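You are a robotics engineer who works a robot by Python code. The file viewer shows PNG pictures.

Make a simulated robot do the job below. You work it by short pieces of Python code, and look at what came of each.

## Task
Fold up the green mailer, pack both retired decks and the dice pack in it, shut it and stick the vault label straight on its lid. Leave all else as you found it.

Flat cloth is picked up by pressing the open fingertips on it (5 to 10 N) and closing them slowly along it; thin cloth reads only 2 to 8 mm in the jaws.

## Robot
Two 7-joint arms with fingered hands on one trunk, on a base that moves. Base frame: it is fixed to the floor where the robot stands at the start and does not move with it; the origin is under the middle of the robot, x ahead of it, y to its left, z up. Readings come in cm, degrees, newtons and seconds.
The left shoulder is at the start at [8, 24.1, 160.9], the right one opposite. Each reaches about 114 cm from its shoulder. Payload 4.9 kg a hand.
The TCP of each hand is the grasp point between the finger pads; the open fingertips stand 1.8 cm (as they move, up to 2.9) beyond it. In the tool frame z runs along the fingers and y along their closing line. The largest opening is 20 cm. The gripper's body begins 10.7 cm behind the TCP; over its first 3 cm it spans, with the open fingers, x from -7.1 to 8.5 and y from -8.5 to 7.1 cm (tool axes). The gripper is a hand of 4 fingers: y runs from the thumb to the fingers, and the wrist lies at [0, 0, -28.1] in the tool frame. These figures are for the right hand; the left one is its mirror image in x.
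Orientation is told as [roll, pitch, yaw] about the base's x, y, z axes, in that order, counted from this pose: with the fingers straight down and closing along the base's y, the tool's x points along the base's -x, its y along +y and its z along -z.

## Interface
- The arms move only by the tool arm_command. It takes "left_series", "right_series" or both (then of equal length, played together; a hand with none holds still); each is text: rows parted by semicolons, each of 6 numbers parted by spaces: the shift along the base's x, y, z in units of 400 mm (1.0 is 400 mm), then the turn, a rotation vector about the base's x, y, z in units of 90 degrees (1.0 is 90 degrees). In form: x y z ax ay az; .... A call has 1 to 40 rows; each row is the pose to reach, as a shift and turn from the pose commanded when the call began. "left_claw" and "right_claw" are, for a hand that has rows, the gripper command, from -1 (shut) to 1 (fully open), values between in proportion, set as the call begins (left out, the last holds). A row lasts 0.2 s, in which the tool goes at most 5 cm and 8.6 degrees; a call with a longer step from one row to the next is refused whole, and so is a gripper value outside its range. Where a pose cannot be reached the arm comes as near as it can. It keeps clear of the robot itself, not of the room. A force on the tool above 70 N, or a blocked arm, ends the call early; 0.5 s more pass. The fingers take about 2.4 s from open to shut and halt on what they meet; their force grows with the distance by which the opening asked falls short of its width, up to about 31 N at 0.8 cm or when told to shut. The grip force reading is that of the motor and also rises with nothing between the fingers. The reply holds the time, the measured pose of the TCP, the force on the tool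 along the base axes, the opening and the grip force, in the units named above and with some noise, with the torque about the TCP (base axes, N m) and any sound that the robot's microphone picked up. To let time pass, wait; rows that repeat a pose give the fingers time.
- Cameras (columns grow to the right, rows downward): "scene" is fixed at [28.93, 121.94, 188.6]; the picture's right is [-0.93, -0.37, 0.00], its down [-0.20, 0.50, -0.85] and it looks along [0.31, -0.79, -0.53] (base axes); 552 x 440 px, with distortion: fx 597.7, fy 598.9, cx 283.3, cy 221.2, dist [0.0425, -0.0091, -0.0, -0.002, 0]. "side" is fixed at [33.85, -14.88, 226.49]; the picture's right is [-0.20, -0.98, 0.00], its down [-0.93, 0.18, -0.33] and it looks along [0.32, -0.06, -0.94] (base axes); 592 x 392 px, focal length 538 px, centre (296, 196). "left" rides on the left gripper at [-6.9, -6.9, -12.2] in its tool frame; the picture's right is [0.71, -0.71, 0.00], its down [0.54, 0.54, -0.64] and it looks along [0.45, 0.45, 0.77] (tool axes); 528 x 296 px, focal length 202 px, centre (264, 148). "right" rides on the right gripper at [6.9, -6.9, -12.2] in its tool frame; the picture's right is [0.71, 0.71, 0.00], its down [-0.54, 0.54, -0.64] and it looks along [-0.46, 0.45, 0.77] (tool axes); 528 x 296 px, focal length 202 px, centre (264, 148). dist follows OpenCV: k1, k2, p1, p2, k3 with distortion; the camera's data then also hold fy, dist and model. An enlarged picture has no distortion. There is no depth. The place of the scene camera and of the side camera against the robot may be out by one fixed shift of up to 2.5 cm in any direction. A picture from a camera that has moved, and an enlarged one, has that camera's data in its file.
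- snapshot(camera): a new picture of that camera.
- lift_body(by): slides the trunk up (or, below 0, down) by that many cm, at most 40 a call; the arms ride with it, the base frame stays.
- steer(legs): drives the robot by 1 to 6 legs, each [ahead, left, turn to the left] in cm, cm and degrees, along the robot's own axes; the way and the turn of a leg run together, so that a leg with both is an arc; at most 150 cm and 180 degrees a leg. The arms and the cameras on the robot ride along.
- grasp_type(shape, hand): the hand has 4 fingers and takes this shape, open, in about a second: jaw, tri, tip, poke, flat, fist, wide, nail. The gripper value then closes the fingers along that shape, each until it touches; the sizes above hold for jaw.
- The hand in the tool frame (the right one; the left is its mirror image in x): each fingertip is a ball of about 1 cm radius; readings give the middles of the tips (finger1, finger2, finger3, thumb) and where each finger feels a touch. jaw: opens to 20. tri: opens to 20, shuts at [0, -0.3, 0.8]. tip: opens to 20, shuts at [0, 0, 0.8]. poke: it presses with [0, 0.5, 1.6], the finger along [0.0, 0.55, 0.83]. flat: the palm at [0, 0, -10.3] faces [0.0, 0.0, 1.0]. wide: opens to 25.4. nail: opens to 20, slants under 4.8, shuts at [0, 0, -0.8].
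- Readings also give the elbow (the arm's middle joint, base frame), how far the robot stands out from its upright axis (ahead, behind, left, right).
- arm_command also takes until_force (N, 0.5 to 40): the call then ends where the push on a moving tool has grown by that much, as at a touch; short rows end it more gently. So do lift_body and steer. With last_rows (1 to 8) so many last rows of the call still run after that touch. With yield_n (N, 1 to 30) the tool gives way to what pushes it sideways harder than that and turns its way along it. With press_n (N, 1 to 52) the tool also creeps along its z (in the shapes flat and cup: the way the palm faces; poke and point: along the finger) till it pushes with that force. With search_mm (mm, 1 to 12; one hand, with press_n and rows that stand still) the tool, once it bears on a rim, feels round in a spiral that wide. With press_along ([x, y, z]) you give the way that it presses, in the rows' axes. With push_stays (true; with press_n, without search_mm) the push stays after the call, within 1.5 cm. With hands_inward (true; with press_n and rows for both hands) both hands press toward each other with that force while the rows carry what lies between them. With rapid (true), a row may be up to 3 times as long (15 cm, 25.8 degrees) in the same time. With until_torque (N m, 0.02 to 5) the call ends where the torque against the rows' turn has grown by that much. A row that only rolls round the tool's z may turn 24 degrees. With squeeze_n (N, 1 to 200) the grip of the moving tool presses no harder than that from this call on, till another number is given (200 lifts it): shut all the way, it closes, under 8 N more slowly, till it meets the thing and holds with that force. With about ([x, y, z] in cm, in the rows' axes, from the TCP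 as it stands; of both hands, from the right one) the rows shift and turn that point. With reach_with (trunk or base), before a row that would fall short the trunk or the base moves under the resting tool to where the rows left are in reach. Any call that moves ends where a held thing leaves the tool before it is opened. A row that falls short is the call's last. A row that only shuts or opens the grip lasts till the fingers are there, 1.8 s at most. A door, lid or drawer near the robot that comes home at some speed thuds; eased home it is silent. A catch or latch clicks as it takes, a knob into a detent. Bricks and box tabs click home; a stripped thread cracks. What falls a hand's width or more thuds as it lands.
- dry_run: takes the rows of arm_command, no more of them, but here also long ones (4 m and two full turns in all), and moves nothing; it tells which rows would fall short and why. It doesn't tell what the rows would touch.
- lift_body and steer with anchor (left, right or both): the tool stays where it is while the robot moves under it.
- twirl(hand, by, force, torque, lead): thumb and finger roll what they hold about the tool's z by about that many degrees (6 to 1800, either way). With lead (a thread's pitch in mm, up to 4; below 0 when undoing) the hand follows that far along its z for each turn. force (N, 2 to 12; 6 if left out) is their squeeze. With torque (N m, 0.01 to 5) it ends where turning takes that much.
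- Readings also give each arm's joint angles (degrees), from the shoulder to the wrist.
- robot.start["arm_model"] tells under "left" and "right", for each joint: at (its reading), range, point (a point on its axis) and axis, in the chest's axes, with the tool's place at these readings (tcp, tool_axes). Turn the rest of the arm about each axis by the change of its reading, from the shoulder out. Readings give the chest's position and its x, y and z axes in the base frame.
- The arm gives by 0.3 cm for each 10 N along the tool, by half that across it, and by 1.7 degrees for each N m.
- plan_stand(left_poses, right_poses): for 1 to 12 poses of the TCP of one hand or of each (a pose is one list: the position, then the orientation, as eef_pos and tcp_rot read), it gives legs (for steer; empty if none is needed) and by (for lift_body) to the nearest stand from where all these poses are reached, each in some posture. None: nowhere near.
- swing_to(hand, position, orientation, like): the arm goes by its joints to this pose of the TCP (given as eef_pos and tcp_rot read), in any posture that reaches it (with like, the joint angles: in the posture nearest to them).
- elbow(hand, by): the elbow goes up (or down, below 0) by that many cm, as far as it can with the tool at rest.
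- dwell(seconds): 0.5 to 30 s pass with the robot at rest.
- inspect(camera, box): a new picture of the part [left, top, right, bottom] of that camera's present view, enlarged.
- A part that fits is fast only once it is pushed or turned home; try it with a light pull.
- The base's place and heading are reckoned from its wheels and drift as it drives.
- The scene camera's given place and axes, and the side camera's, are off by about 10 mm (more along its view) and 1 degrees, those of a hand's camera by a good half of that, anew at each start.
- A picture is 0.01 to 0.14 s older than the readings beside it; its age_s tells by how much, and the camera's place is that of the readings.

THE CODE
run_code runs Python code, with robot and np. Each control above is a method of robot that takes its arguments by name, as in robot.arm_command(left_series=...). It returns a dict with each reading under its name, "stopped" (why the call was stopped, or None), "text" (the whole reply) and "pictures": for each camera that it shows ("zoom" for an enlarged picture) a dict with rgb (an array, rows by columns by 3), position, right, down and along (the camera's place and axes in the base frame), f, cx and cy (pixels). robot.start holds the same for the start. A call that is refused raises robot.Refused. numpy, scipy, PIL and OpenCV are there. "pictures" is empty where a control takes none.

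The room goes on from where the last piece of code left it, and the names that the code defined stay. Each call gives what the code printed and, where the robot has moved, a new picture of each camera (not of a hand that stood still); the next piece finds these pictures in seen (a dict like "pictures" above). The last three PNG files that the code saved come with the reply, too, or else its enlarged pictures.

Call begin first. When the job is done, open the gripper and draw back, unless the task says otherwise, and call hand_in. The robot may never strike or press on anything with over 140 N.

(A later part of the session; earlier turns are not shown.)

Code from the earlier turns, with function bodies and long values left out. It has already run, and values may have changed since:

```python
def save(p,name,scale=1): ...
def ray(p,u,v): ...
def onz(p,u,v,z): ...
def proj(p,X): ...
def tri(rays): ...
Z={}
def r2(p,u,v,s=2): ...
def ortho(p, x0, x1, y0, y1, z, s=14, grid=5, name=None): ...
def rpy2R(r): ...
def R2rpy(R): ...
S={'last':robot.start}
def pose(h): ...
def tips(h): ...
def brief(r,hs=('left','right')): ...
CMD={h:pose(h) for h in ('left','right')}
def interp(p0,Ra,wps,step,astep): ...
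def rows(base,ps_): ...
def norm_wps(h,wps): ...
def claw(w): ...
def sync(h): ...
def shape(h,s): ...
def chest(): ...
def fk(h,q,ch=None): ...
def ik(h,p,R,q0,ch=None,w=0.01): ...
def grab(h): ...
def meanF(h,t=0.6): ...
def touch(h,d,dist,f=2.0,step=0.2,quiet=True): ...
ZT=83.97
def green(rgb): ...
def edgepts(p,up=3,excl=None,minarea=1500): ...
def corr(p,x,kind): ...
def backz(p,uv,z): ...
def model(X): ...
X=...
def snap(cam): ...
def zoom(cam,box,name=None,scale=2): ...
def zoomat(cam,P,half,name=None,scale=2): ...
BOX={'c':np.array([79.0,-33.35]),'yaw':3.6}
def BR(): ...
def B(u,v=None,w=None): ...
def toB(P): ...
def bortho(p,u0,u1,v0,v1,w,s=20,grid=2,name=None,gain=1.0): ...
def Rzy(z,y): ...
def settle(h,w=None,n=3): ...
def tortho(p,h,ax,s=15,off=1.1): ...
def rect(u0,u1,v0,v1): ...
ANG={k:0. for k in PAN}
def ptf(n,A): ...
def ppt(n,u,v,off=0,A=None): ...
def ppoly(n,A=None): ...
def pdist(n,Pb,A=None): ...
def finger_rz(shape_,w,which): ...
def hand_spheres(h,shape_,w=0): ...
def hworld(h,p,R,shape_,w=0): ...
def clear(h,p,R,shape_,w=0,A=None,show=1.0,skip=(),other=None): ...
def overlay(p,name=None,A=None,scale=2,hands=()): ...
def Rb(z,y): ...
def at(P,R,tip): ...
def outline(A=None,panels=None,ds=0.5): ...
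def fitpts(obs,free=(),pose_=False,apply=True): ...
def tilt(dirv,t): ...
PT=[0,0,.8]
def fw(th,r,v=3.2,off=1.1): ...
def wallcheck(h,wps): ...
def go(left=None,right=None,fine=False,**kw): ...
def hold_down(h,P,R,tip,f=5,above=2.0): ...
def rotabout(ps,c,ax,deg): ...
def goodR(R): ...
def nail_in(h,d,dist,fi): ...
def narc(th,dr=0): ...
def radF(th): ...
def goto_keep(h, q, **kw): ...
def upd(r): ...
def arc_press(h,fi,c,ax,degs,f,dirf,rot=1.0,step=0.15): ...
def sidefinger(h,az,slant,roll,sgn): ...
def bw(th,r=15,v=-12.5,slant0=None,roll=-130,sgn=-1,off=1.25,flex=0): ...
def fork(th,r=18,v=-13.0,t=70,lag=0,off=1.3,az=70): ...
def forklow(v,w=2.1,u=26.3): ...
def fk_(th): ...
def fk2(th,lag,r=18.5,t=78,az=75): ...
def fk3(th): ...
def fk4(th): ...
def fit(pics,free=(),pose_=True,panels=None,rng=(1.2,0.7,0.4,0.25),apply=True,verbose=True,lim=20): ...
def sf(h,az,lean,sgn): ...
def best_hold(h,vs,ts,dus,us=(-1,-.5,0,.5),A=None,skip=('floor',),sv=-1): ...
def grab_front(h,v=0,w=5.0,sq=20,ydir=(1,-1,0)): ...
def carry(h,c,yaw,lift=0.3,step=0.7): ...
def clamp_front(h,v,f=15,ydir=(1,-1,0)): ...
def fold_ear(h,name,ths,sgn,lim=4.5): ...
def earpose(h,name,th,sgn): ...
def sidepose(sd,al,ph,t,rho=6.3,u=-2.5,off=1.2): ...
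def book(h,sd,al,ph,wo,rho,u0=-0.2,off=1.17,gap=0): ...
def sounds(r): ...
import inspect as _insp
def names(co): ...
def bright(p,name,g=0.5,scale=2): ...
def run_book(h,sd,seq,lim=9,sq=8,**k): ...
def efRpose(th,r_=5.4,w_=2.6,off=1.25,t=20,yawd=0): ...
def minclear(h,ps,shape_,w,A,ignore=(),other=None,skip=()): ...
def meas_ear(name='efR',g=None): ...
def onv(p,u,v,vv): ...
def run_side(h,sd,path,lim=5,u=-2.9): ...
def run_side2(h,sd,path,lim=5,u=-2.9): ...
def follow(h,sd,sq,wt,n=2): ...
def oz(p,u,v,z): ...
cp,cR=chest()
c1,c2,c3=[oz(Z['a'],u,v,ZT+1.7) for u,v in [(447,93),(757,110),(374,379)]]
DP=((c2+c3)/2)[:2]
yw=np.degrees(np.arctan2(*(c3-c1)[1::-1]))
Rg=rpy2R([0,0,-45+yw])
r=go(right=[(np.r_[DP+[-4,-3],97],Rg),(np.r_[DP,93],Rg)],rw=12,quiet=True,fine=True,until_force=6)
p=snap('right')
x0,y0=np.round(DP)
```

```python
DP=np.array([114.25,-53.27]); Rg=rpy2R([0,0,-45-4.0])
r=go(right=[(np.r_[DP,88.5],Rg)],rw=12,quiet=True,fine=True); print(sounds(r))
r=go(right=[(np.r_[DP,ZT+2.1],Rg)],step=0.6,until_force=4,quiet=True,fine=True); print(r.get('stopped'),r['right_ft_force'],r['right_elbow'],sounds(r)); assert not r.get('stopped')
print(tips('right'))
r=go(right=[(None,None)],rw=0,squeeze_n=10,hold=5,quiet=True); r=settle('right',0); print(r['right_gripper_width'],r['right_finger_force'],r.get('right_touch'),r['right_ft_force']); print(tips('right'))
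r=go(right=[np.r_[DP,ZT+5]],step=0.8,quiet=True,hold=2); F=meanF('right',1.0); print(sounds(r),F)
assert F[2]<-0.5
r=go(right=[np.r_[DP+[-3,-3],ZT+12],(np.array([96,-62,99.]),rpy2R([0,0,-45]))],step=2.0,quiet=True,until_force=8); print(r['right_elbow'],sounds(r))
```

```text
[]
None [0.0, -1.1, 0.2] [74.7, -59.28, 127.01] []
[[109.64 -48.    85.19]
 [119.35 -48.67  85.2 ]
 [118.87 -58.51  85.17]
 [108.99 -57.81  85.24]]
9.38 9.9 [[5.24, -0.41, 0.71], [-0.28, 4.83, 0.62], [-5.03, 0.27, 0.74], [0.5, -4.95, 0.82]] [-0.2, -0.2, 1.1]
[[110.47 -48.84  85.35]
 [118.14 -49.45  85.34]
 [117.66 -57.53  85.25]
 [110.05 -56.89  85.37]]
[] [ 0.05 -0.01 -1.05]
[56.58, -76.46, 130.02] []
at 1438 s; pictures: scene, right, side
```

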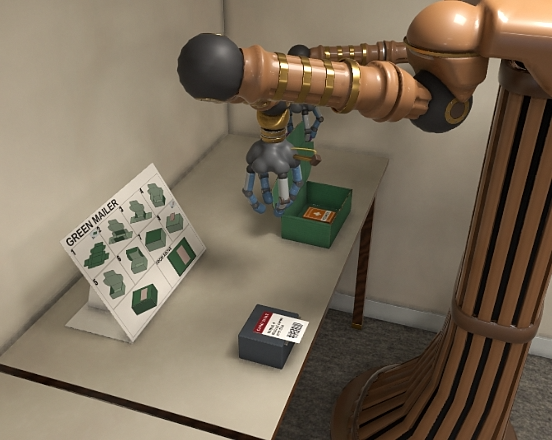

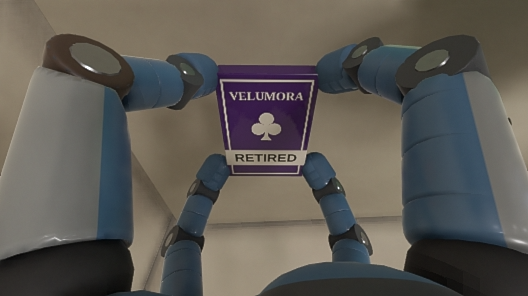

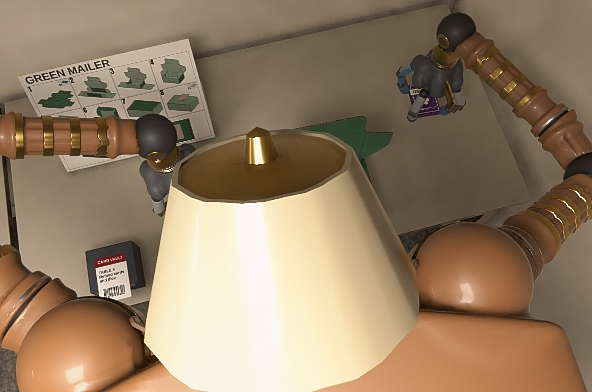

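```python
r=upd(robot.steer(legs=[[-17,0,0]])); print(sounds(r),r['robot x, y, heading'],r['stopped']); sync('left'); sync('right')
r=go(right=[(B(-5,-24,17),tilt([1,1,0],0))],left=[(B(-9,22,20),tilt([1,-1,0],0))],step=2.0,quiet=True,fine=True); print(sounds(r))
old=(BOX['c'].copy(),BOX['yaw']); print(old)
pl,pr=snap('left'),snap('right'); pf=[zoomat('scene',B(0,0,8),22),zoomat('side',B(3,0,8),22)]
fit([pl],apply=False); fit([pr],apply=False); fit([pl,pr],apply=False); fit(pf,apply=False); fit(pf[1:],apply=False)
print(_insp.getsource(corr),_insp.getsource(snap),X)
```

```text
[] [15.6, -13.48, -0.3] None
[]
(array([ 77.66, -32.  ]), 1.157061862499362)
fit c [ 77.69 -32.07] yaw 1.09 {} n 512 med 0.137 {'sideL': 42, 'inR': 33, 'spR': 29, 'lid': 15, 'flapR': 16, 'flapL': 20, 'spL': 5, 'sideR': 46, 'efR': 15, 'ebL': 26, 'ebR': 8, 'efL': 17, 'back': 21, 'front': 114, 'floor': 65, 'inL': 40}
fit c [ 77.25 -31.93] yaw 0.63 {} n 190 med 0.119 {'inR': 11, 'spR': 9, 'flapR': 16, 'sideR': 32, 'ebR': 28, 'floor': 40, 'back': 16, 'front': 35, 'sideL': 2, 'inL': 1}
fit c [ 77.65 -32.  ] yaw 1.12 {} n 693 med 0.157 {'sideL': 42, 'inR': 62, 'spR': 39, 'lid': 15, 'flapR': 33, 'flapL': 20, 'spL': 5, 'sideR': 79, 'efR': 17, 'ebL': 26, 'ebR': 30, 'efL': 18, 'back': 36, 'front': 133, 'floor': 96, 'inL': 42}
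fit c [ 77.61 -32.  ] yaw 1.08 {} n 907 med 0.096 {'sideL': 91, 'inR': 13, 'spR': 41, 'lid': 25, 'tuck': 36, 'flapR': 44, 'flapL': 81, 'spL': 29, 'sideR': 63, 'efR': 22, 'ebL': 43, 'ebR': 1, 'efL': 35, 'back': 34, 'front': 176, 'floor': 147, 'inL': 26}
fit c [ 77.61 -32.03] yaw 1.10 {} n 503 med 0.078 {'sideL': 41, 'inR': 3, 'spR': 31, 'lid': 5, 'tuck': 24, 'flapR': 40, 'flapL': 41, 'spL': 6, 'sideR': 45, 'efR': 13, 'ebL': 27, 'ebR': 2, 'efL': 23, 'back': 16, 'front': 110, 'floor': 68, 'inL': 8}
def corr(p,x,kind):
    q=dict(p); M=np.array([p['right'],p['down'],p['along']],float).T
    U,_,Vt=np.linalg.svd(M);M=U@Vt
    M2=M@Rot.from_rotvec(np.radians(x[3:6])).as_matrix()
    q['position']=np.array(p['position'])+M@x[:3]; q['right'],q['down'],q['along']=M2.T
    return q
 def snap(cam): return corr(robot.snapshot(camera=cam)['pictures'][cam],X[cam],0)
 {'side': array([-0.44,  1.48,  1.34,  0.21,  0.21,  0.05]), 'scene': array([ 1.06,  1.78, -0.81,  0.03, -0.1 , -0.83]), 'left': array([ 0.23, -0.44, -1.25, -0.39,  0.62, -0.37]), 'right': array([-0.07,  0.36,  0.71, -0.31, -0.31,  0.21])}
at 1443 s; pictures: scene, right, left, side, 1366_zoom.png, 1368_zoom.png
```

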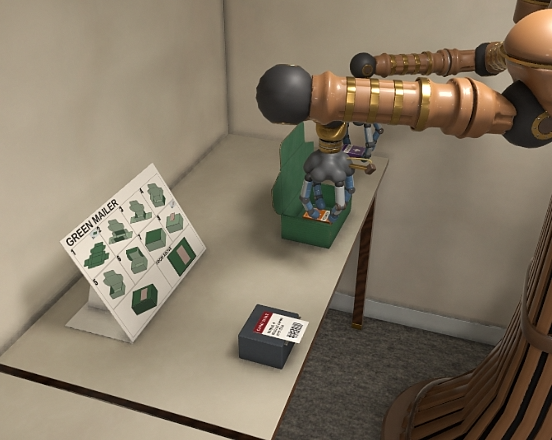

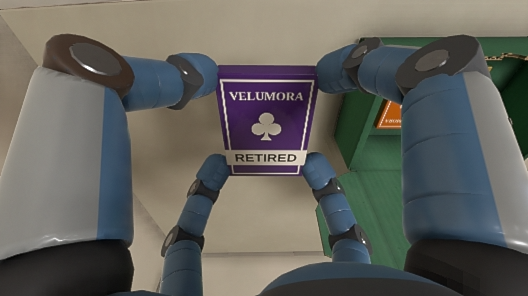

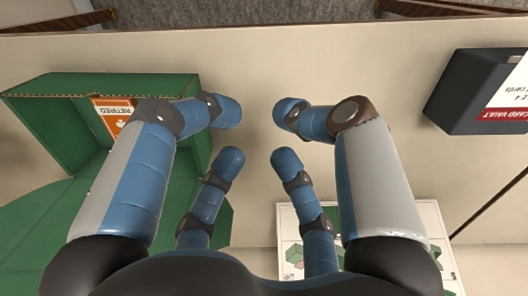

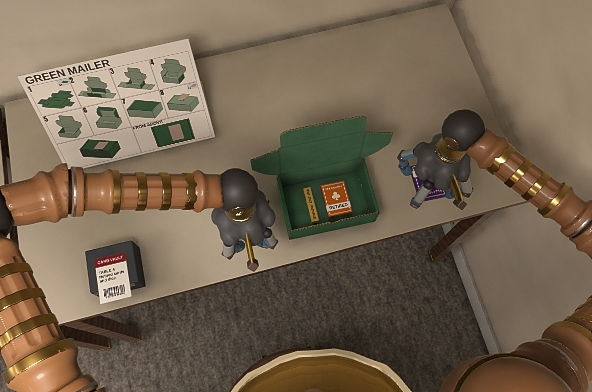

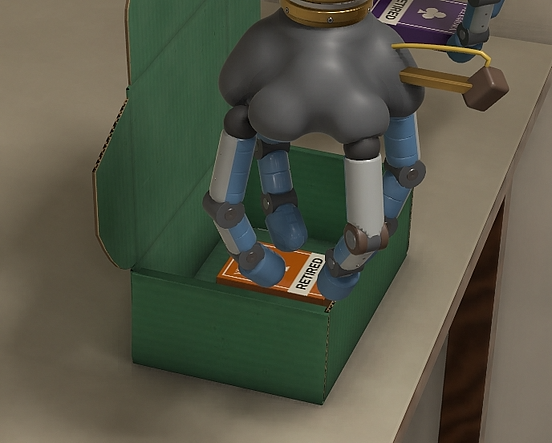

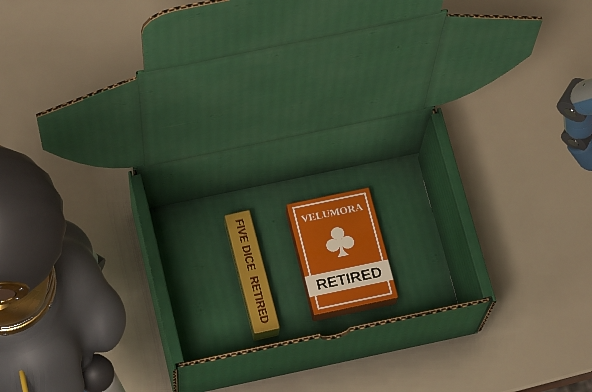

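```python
BOX['c']=np.array([77.58,-32.0]); BOX['yaw']=1.08
r=go(right=[B(-2,-20,15),B(-1.5,-2.9,15),B(0.05,-2.9,13)],step=2.0,quiet=True,until_force=5); assert not r.get('stopped')
r=go(right=[B(0.1,-2.9,5.2)],step=1.0,until_force=3,quiet=True,fine=True); print(r.get('stopped'),r['right_ft_force']); assert not r.get('stopped')
r=go(right=[B(0.15,-2.9,3.7)],step=0.2,until_force=2.0,quiet=True,hold=1); print(r['right_ft_force'],toB(pose('right')[0]),meanF('right',0.6))
assert toB(pose('right')[0])[2]<4.6
r=go(right=[(None,None)],rw=10.4,hold=4,quiet=True); print(sounds(r),r['right_gripper_width'],r.get('right_touch'))
r=go(right=[B(0.15,-2.9,7),B(-0.3,-2.9,13.5)],step=1.0,until_force=4,quiet=True); print(r.get('stopped'),sounds(r))
r=go(right=[B(-5,-24,19)],quiet=True)
zoomat('side',B(0,-2,4),16,'a'); zoomat('left',B(0,-2,3),14,'b')
```

```text
None [0.3, 0.1, 0.8]
R [ 77.78 -34.99  88.02] [  0.   -0.2 -44. ] F [-0.2, 0.6, 0.2] w 9.4 gf 10.1 el [ 49. -65. 121.]
    right_touch: [[5.21, -0.4, 0.73], [-0.27, 4.83, 0.67], [-5.04, 0.25, 0.71], [0.45, -4.94, 0.71]] | right joints allow a turn about the tool's z of: [200.0, -190.0] | stopped in row 8 (right hand): the force on the tool changed by as much as was asked; the commanded pose now lies on the row's line, as far along as the tool got
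   STOPPED: stopped in row 8 (right hand): the force on the tool changed by as much as was asked; the commanded pose now lies on the row's line, as far along as the tool got
[-0.2, 0.6, 0.2] [ 0.14 -2.99  4.05] [ 0.13 -0.08  0.23]
[] 10.41 None
None []
at 1469 s; pictures: scene, right, side, a.png, b.png
```

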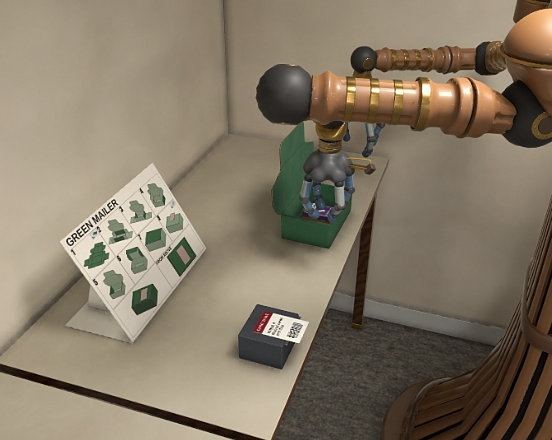

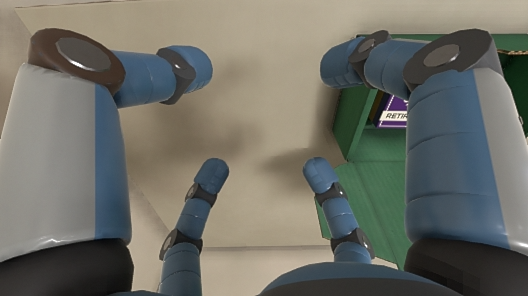

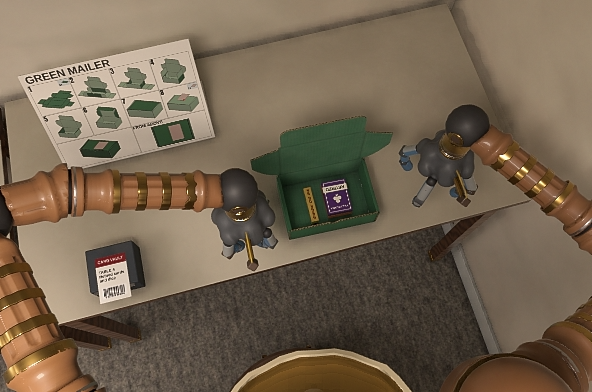

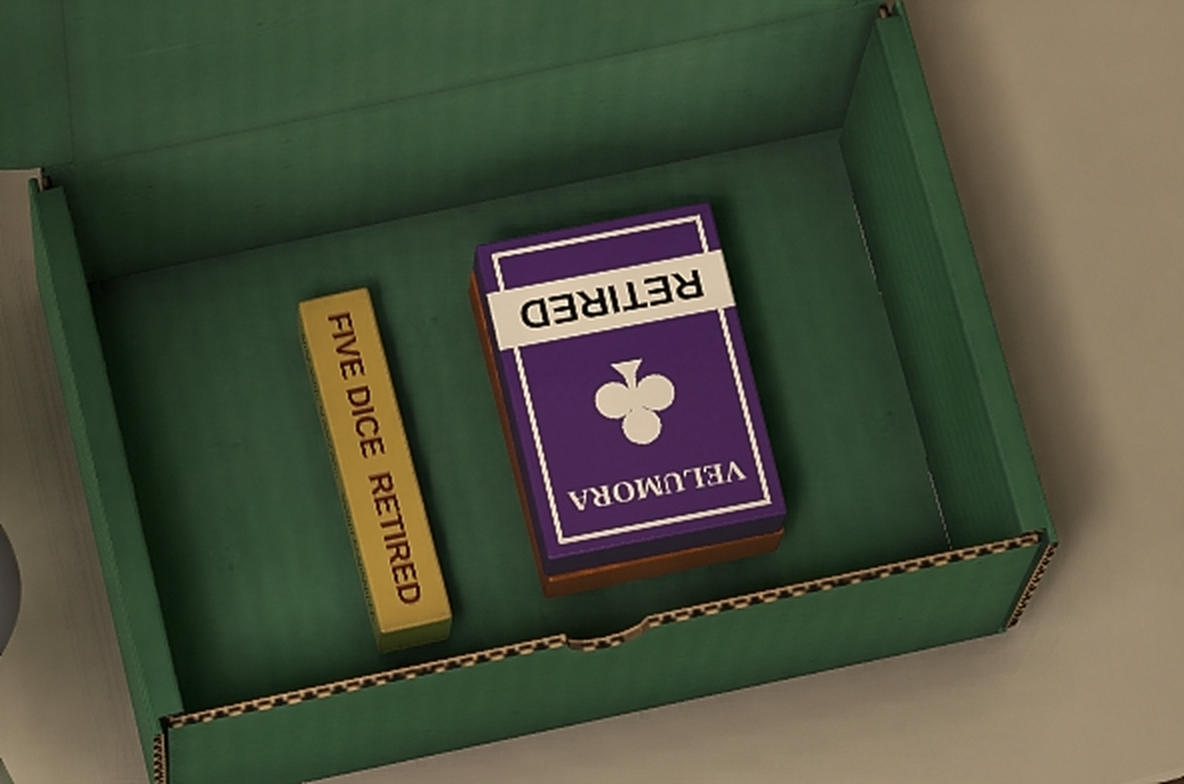

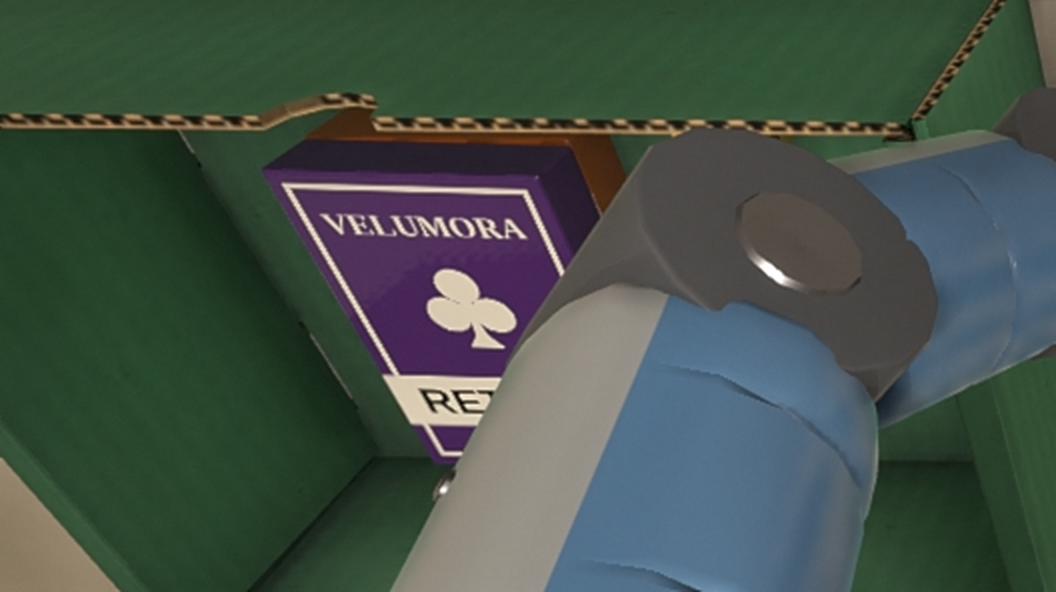

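```python
for uv in [(240,237),(370,455)]: print(toB(oz(Z['b'],*uv,ZT+0.3)))
r=go(right=[(B(-7,-3,17),tilt([1,1,0],0))],rw=20,left=[B(-12,24,22)],quiet=True,fine=True) if False else None
r=go(right=[(B(-4,-4,20),tilt([1,1,0],0))],rw=14,quiet=True,fine=True)
p1=zoomat('right',B(0,-11.1,0.5),7); Z['a']=p1; bright(p1,'a',0.5)
p2=zoomat('right',B(0,11.1,0.5),7); Z['b']=p2; bright(p2,'b',0.5)
p3=zoomat('side',B(0,-11.1,0.5),9); Z['c']=p3; bright(p3,'c',0.5)
```

```text
[ -0.19 -11.41   0.3 ]
[  7.73 -11.87   0.3 ]
at 1472 s; pictures: scene, right, side, a.png, b.png, c.png
```

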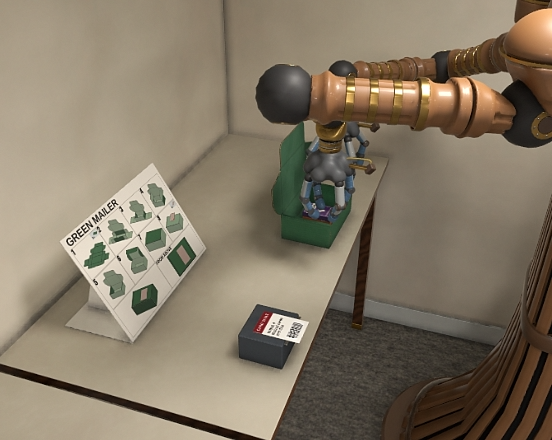

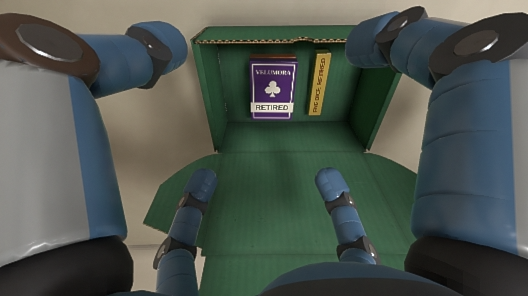

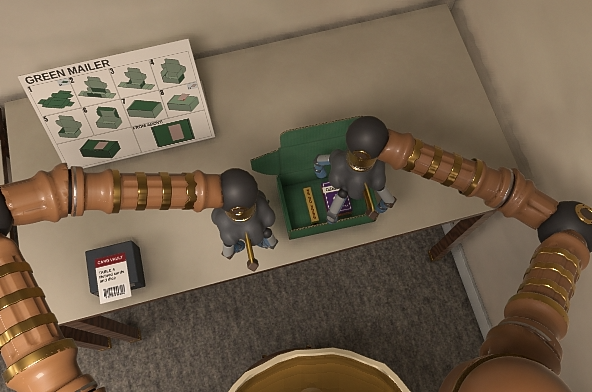

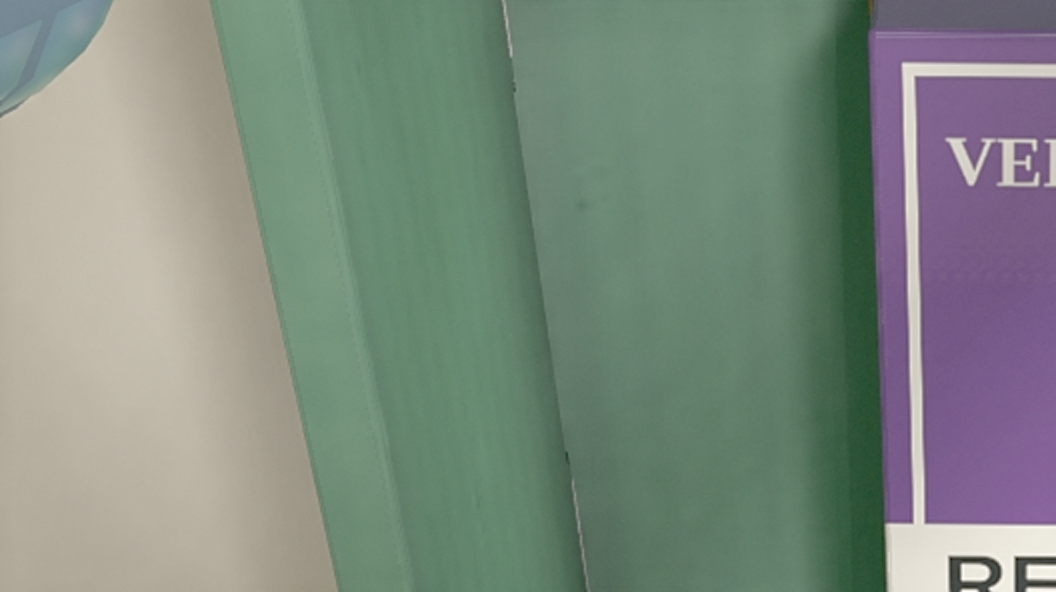

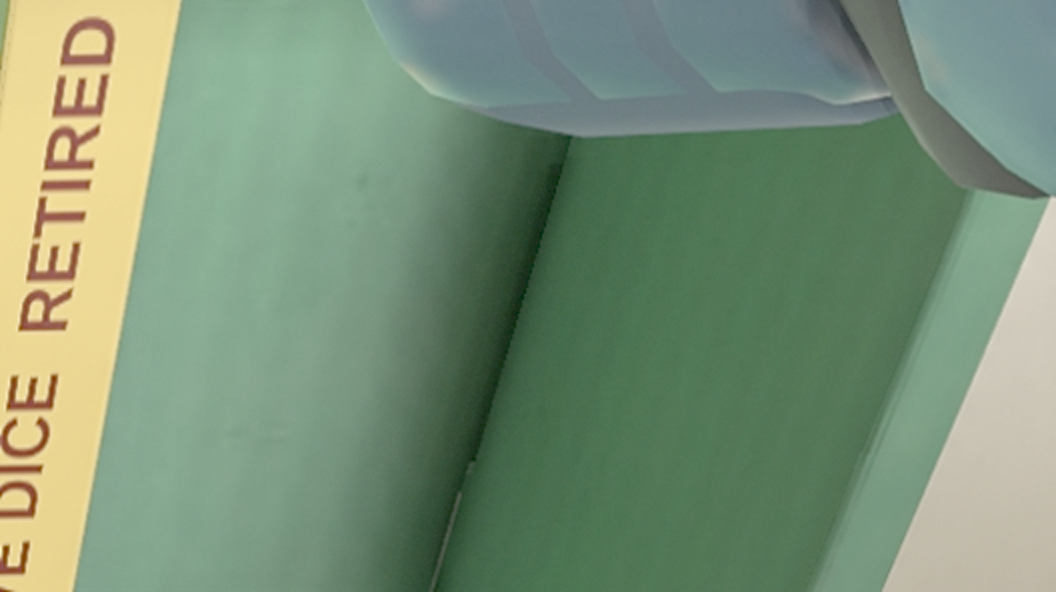

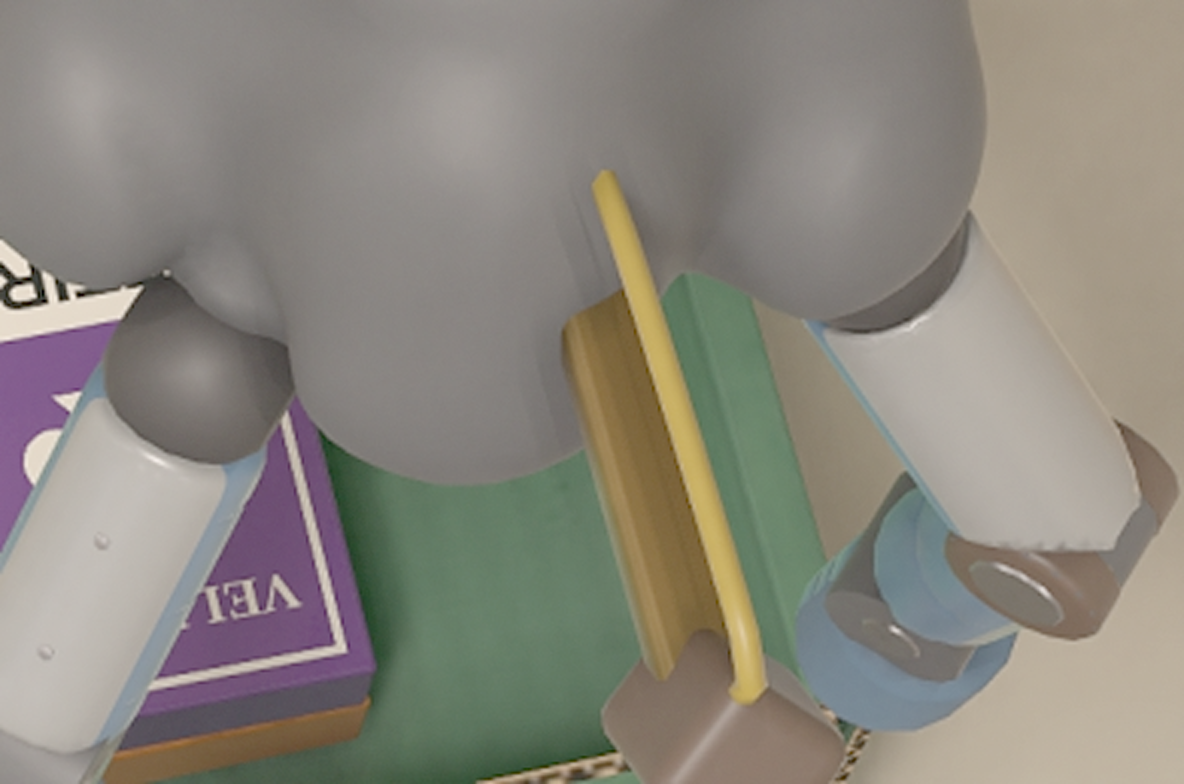

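```python
ANG.update(flapL=0,flapR=0,tuck=0)
pf=[zoomat('scene',B(3,0,14),25),zoomat('side',B(3,0,12),25),snap('left'),snap('right')]
fit(pf,free=['back','lid','tuck','flapL','flapR'])
def pinchR(h,zd,camd):
    """box-frame tool z direction and direction of the hand camera (a jaw diagonal)"""
    z=np.array(zd,float); z/=np.linalg.norm(z); c=np.array(camd,float); c-=z*(c@z); c/=np.linalg.norm(c)
    ct=np.array([1 if h=='right' else -1,-1,0])/np.sqrt(2); zt=np.array([0,0,1.])
    return BR()@np.c_[c,np.cross(z,c),z]@np.c_[ct,np.cross(zt,ct),zt].T
def paxes(n,A=None):
    R_,t_=ptf(n,{**ANG,**(A or {})}); return R_
def flappose(h,sd,th,s_=9.3,d_=5.3,t=30,off=0,A=None):
    sg=1 if sd=='L' else -1; A={**(A or {}),'flap'+sd:th}; M=paxes('flap'+sd,A); es,ed=M[:,0],sg*M[:,1]
    z=-(es*np.cos(np.radians(t))+ed*np.sin(np.radians(t)))
    return at(B(ppt('flap'+sd,15.9+s_,sg*(10.83+d_),off,A)),pinchR(h,z,ed),PT),A
def lidpose(h,v,s_=13,A=None):
    M=paxes('lid',A); return at(B(ppt('lid',15.9+s_,v,0,A)),pinchR(h,-M[:,0],M[:,2]),PT)
for hA,hB,sd,v_ in (('left','right','R',4.5),('right','left','L',-4.5)):
    LP=lidpose(hA,v_); qa,e,el=ik(hA,*LP,S['last'][hA+'_joint angles']); print(hA,R2rpy(LP[1]),e,qa.round(0),el.round(0),clear(hA,*LP,'jaw',0.5,show=0.6))
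    q=S['last'][hB+'_joint angles']
    for th in (0,30,60,88):
        ps,A=flappose(hB,sd,th); q,e,el=ik(hB,*ps,q)
        print('  ',th,R2rpy(ps[1]),round(e,2),q.round(0),el.round(0),[c for c in clear(hB,*ps,'jaw',1.8,A,show=1,other=(hA,*LP,'jaw',0.5)) if c[1]!='flap'+sd])
```

```text
fit c [ 77.58 -32.03] yaw 0.97 {'back': 86.4, 'lid': 1.2, 'tuck': 0.2, 'flapL': 2.3, 'flapR': 4.6} n 1721 med 0.102 {'sideL': 164, 'inR': 24, 'spR': 82, 'lid': 62, 'tuck': 117, 'flapR': 60, 'flapL': 115, 'spL': 56, 'sideR': 114, 'efR': 42, 'ebL': 79, 'ebR': 12, 'efL': 54, 'back': 61, 'front': 360, 'floor': 253, 'inL': 66}
left [  -1.71   -1.71 -134.  ] 0.03140579791666856 [   2.   89. -105.   71.   97.  -76.   23.] [ 69.   8. 144.] [(-0.4, 'lid', 'f0.tip'), (-0.4, 'lid', 'f1.tip'), (-0.4, 'lid', 'f2.tip'), (-0.4, 'lid', 'f3.tip'), (0.4, 'tuck', 'f0.2'), (0.4, 'tuck', 'f1.2'), (0.4, 'tuck', 'f2.2'), (0.4, 'tuck', 'f3.2')]
   0 [ 23.88 -18.87  41.3 ] 0.05 [  60.   60.  -77.   80.   87.  -90. -119.] [ 47. -69. 124.] []
   30 [ 22.69 -18.33  11.71] 0.02 [ 72.  51. -78. 100.  72. -85. -85.] [ 38. -70. 118.] []
   60 [ 21.37 -18.42 -17.85] 0.02 [ 77.  39. -80. 116.  49. -88. -52.] [ 34. -65. 112.] []
   88 [ 20.34 -19.05 -45.5 ] 0.01 [ 73.  31. -81. 123.  25. -97. -24.] [ 34. -59. 108.] []
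right [ -1.71   1.71 -44.05] 0.011208530238545364 [ 44.  71. -85.  94.  73. -97.   2.] [ 57. -64. 132.] [(-0.4, 'lid', 'f0.tip'), (-0.4, 'lid', 'f1.tip'), (-0.4, 'lid', 'f2.tip'), (-0.4, 'lid', 'f3.tip'), (0.4, 'tuck', 'f0.2'), (0.4, 'tuck', 'f1.2'), (0.4, 'tuck', 'f2.2'), (0.4, 'tuck', 'f3.2')]
   0 [ 23.88  18.87 140.65] 0.06 [ 34.  75. -99.  90.  95. -57. -82.] [ 62.  31. 134.] []
   30 [ 22.69  18.33 170.24] 0.03 [ 39.  69. -97. 106.  64. -61. -33.] [ 59.  33. 129.] []
   60 [  21.37   18.42 -160.2 ] 0.02 [ 33.  61. -94. 113.  40. -79.   6.] [ 59.  28. 124.] []
   88 [  20.34   19.05 -132.56] 0.01 [ 21.  57. -89. 109.  31. -97.  35.] [ 60.  20. 122.] []
at 1472 s; pictures: 1393_zoom.png, 1395_zoom.png
```

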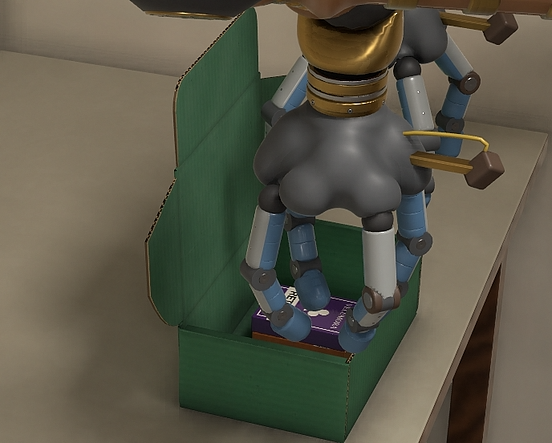

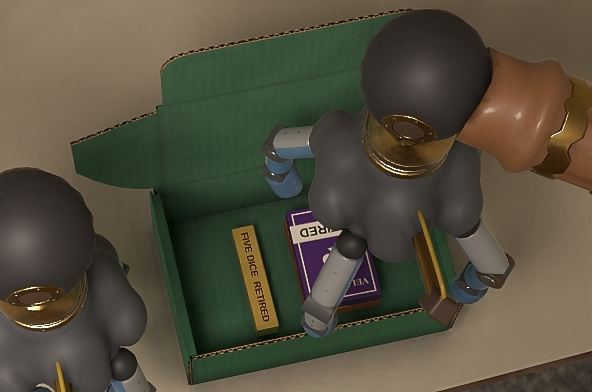

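```python
def take_lid(h,v_):
    top=lidpose(h,v_,s_=25.5); LP=lidpose(h,v_)
    p_=toB(CMD[h][0])
    r=go(**{h:[B(p_[0],p_[1],36),top],h[0]+'w':4.0},quiet=True,fine=True,step=3); settle(h,4.0)
    r=go(**{h:[LP]},step=1.2,until_force=3,quiet=True,fine=True); assert not r.get('stopped')
    r=go(**{h:[(None,None)],h[0]+'w':0},squeeze_n=20,hold=4,quiet=True); r=settle(h,0)
    print('lid held',r[h+'_gripper_width'],r[h+'_finger_force'],r[h+'_ft_force'])
    r=go(**{h:[(None,None)]},hold=5,press_n=7,press_along=[0,0,-1],push_stays=True,quiet=True); print(r[h+'_ft_force'],sounds(r))
ps,A=flappose('right','R',3); qa=(ps[0]-ps[1][:,2]*6.5,ps[1])
r=go(right=[B(-4,-22,27),qa],rw=3.5,quiet=True,fine=True); settle('right',3.5); print(S['last']['right_elbow'])
take_lid('left',4.5)
pf=[zoomat('scene',B(3,0,14),25),zoomat('side',B(6,-8,14),22),snap('right')]
fit(pf,free=['back','lid','flapR']); overlay(pf[1],'a',hands=['right']); overlay(pf[2],'b',hands=['right'])
```

```text
[45.72, -73.18, 129.42]
lid held 0.34 19.9 [-0.2, 0.6, -0.3]
[0.4, 0.4, 6.4] []
fit c [ 77.77 -32.02] yaw 0.51 {'back': 87.4, 'lid': -0.6, 'flapR': 2.0} n 1429 med 0.144 {'sideL': 120, 'inR': 56, 'spR': 68, 'lid': 89, 'tuck': 76, 'flapR': 106, 'flapL': 73, 'spL': 51, 'sideR': 153, 'efR': 44, 'ebL': 71, 'ebR': 36, 'efL': 24, 'back': 96, 'front': 138, 'floor': 173, 'inL': 55}
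at 1496 s; pictures: scene, right, left, side, a.png, b.png
```

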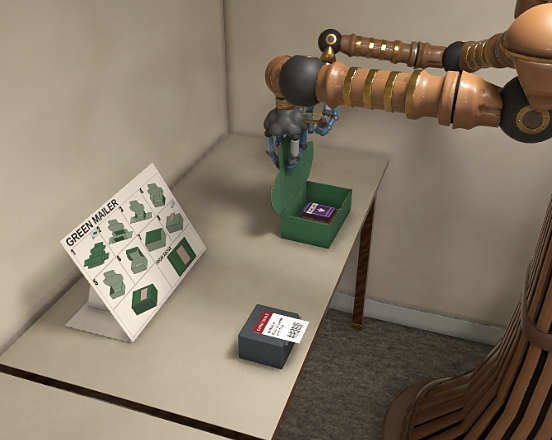

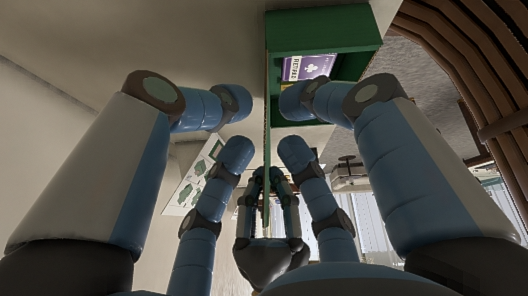

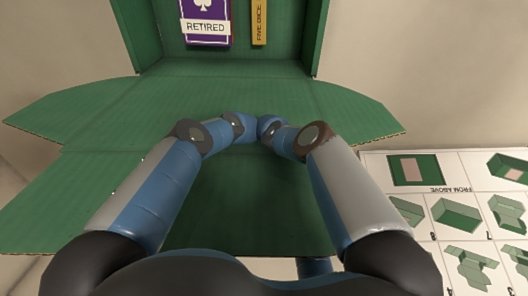

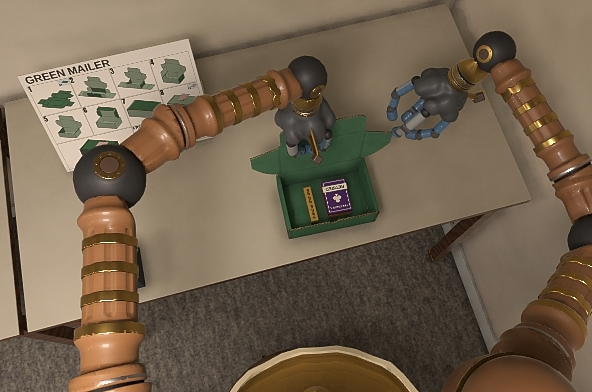

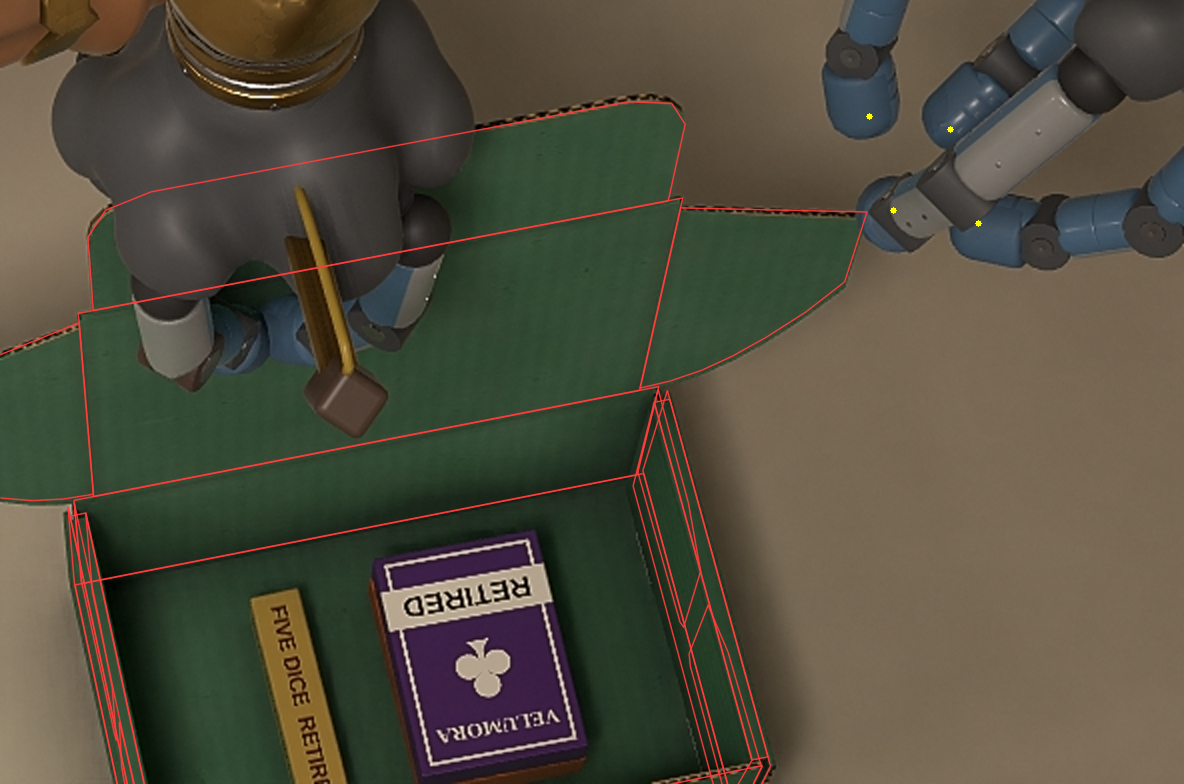

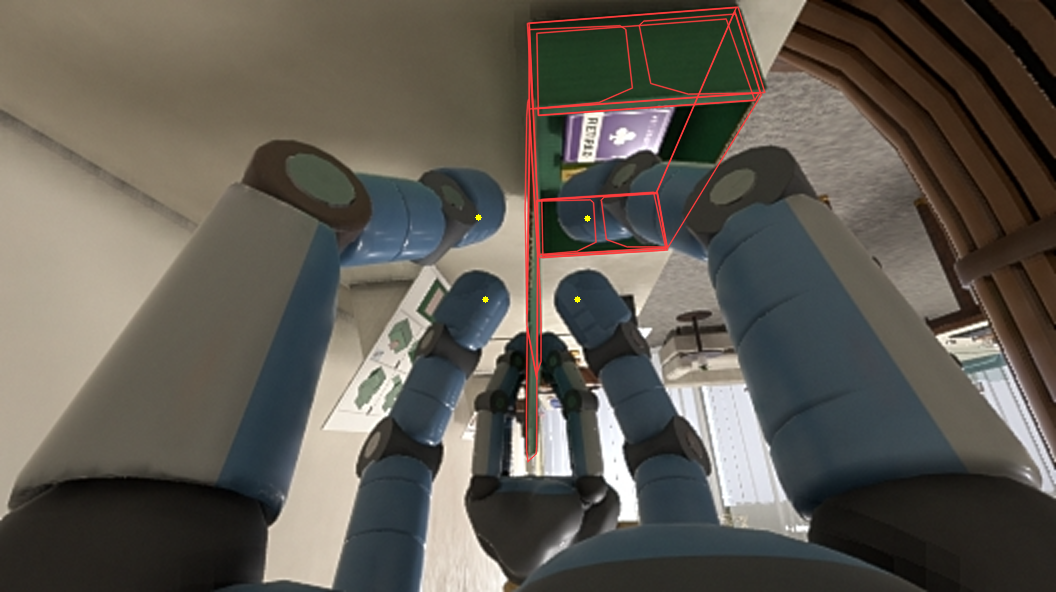

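```python
def fold_flap(h,sd,ths,lim=6,**k):
    for th in ths:
        ps,A=flappose(h,sd,th,**k)
        r=go(**{h:[ps]},step=0.6,astep=4,until_force=lim,quiet=True)
        F=BR().T@np.array(r[h+'_ft_force']); t_=r.get(h+'_touch'); print(th,F.round(1),t_ and [int(bool(x)) for x in t_],sounds(r))
        if r.get('stopped'): return False
    return True
ps,A=flappose('right','R',2)
r=go(right=[ps],step=1.0,until_force=3,quiet=True,fine=True); assert not r.get('stopped')
r=settle('right',2.0); print(r['right_gripper_width'],r.get('right_touch'))
ok=fold_flap('right','R',[12,24,36,48,60,72,84,93]); print(ok)
ANG['flapR']=88
pf=[zoomat('scene',B(3,0,14),25),zoomat('side',B(6,-6,14),20),snap('left')]
fit(pf,free=['lid','flapR'],apply=False); overlay(pf[1],'a',hands=['right']); overlay(pf[2],'b')
```

```text
R [ 86.32 -48.61 102.24] [ 24.2 -18.3  39. ] F [-0.1, -0.1, -0.4] w 2.06 gf 0.0 el [ 46. -71. 127.]
    left_mean force: [0.38, 0.18, 6.65] | left_still pressing with: 7 | left_touch: [[-0.74, 0.19, 0.74], [-0.3, 0.74, 0.8], [0.74, -0.17, 0.67], [0.23, -0.56, 0.77]] | right_mean force: [-0.43, -0.14, -0.05] | right joints allow a turn about the tool's z of: [290.0, -50.0] | stopped in row 4 (right hand): the held thing left the tool; the commanded pose is now the measured one
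   STOPPED: stopped in row 4 (right hand): the held thing left the tool; the commanded pose is now the measured one
2.06 None
12 [ 0.1 -0.3  0.1] [0, 0, 0, 1] []
24 [ 0.8 -1.7  0.2] [0, 0, 0, 1] []
36 [ 0.7 -1.4  0.3] [0, 0, 0, 1] []
48 [ 1.3 -1.4 -1. ] [0, 0, 0, 1] []
60 [-0.4 -1.8  1.1] [0, 0, 0, 1] []
72 [ 1.1 -1.9  1.6] [0, 0, 0, 1] []
84 [ 0.7 -2.7  0.5] [0, 0, 0, 1] []
93 [-0.6 -1.  -0.6] [0, 0, 0, 1] []
True
fit c [ 76.84 -31.21] yaw -4.20 {'lid': -3.0, 'flapR': 82.6} n 851 med 0.094 {'sideL': 85, 'inR': 34, 'spR': 50, 'lid': 29, 'tuck': 75, 'flapR': 42, 'flapL': 87, 'spL': 52, 'sideR': 68, 'efR': 14, 'ebL': 59, 'ebR': 8, 'efL': 15, 'back': 37, 'front': 90, 'floor': 79, 'inL': 27}
at 1513 s; pictures: scene, right, side, a.png, b.png
```

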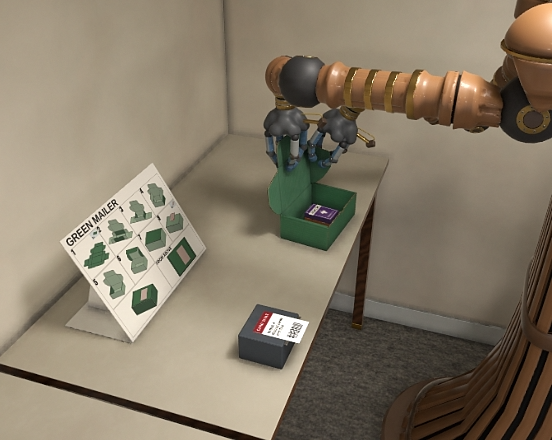

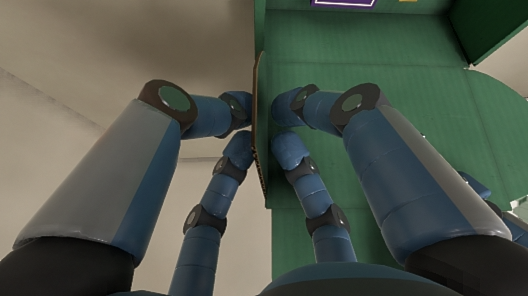

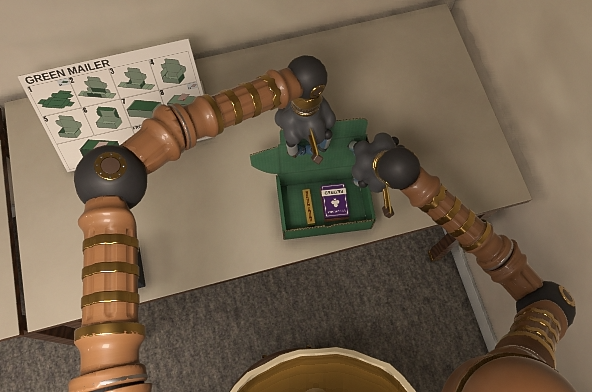

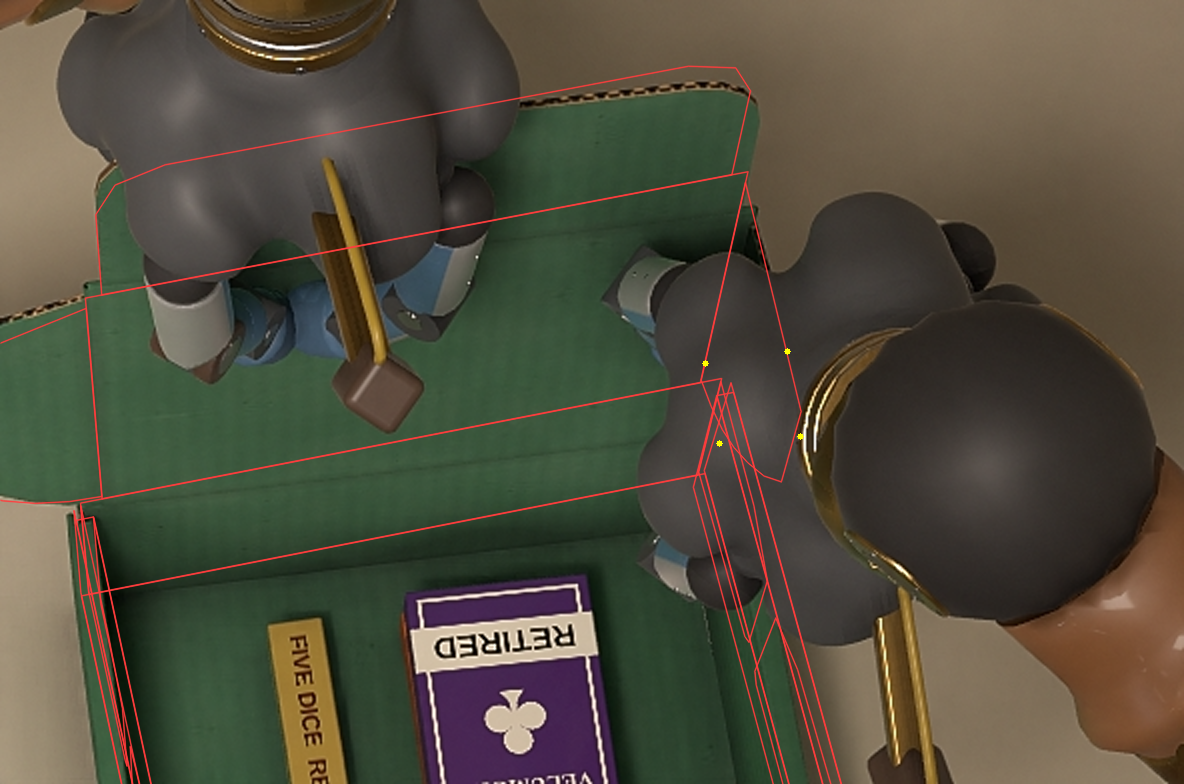

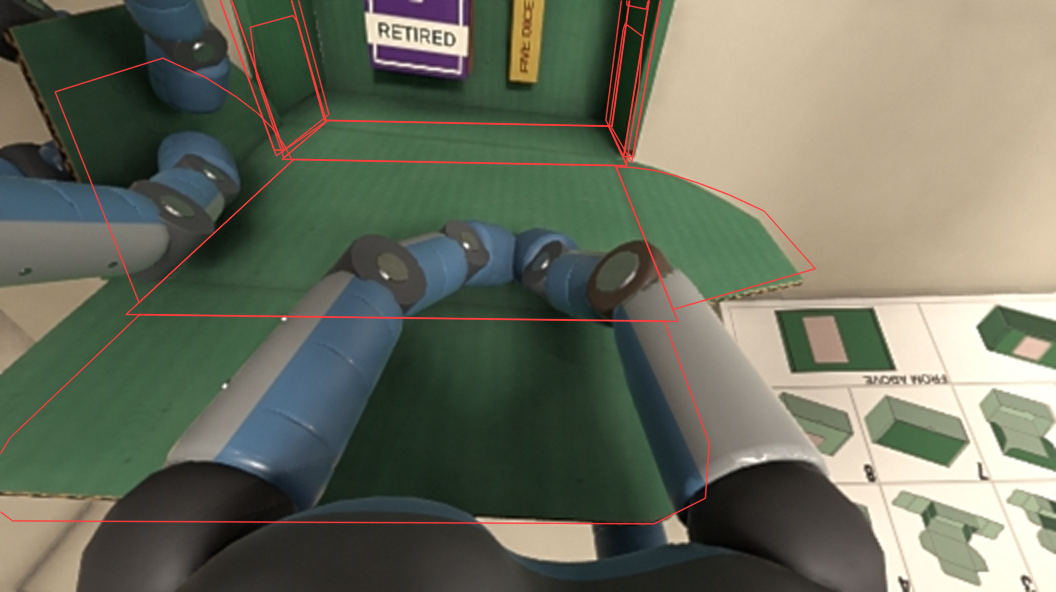

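```python
fit(pf,free=['lid','flapR'])
ok=fold_flap('right','R',[80,70,60,54]); print(ok)
settle('right',3.5)
ps=CMD['right']; r=go(right=[(ps[0]-ps[1][:,2]*7,ps[1])],step=1.5,quiet=True,until_force=3); assert not r.get('stopped')
def drop_lid(h):
    sync(h); r=go(**{h:[(None,None)],h[0]+'w':4.0},hold=4,quiet=True); settle(h,4.0); sync(h)
    ps=CMD[h]; r=go(**{h:[(ps[0]-ps[1][:,2]*13,ps[1])]},step=1.8,quiet=True,until_force=3); assert not r.get('stopped')
drop_lid('left')
r=go(left=[B(0,24,36)],quiet=True)
ANG.update(flapR=55,lid=0)
pf=[zoomat('scene',B(3,0,14),25),zoomat('side',B(6,0,14),24),snap('left'),snap('right')]
fit(pf,free=['back','lid','flapR','flapL','tuck']); overlay(pf[1],'a')
```

```text
fit c [ 76.84 -31.21] yaw -4.20 {'lid': -3.0, 'flapR': 82.6} n 851 med 0.094 {'sideL': 85, 'inR': 34, 'spR': 50, 'lid': 29, 'tuck': 75, 'flapR': 42, 'flapL': 87, 'spL': 52, 'sideR': 68, 'efR': 14, 'ebL': 59, 'ebR': 8, 'efL': 15, 'back': 37, 'front': 90, 'floor': 79, 'inL': 27}
80 [ 1.2 -2.2 -0.2] [0, 0, 0, 1] []
70 [ 0.6 -0.7 -0.6] [0, 0, 0, 1] []
60 [ 0.8 -0.9  0.2] [0, 0, 0, 1] []
54 [ 0.6  0.6 -0.2] None []
True
fit c [ 76.83 -31.2 ] yaw -4.16 {'back': 86.4, 'lid': -0.3, 'flapR': 52.3, 'flapL': 2.1, 'tuck': -0.3} n 1567 med 0.126 {'sideL': 140, 'inR': 68, 'spR': 87, 'lid': 64, 'tuck': 163, 'flapR': 134, 'flapL': 83, 'spL': 61, 'sideR': 135, 'efR': 29, 'ebL': 76, 'ebR': 34, 'efL': 60, 'back': 71, 'front': 137, 'floor': 133, 'inL': 92}
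at 1536 s; pictures: scene, right, left, side, a.png
```

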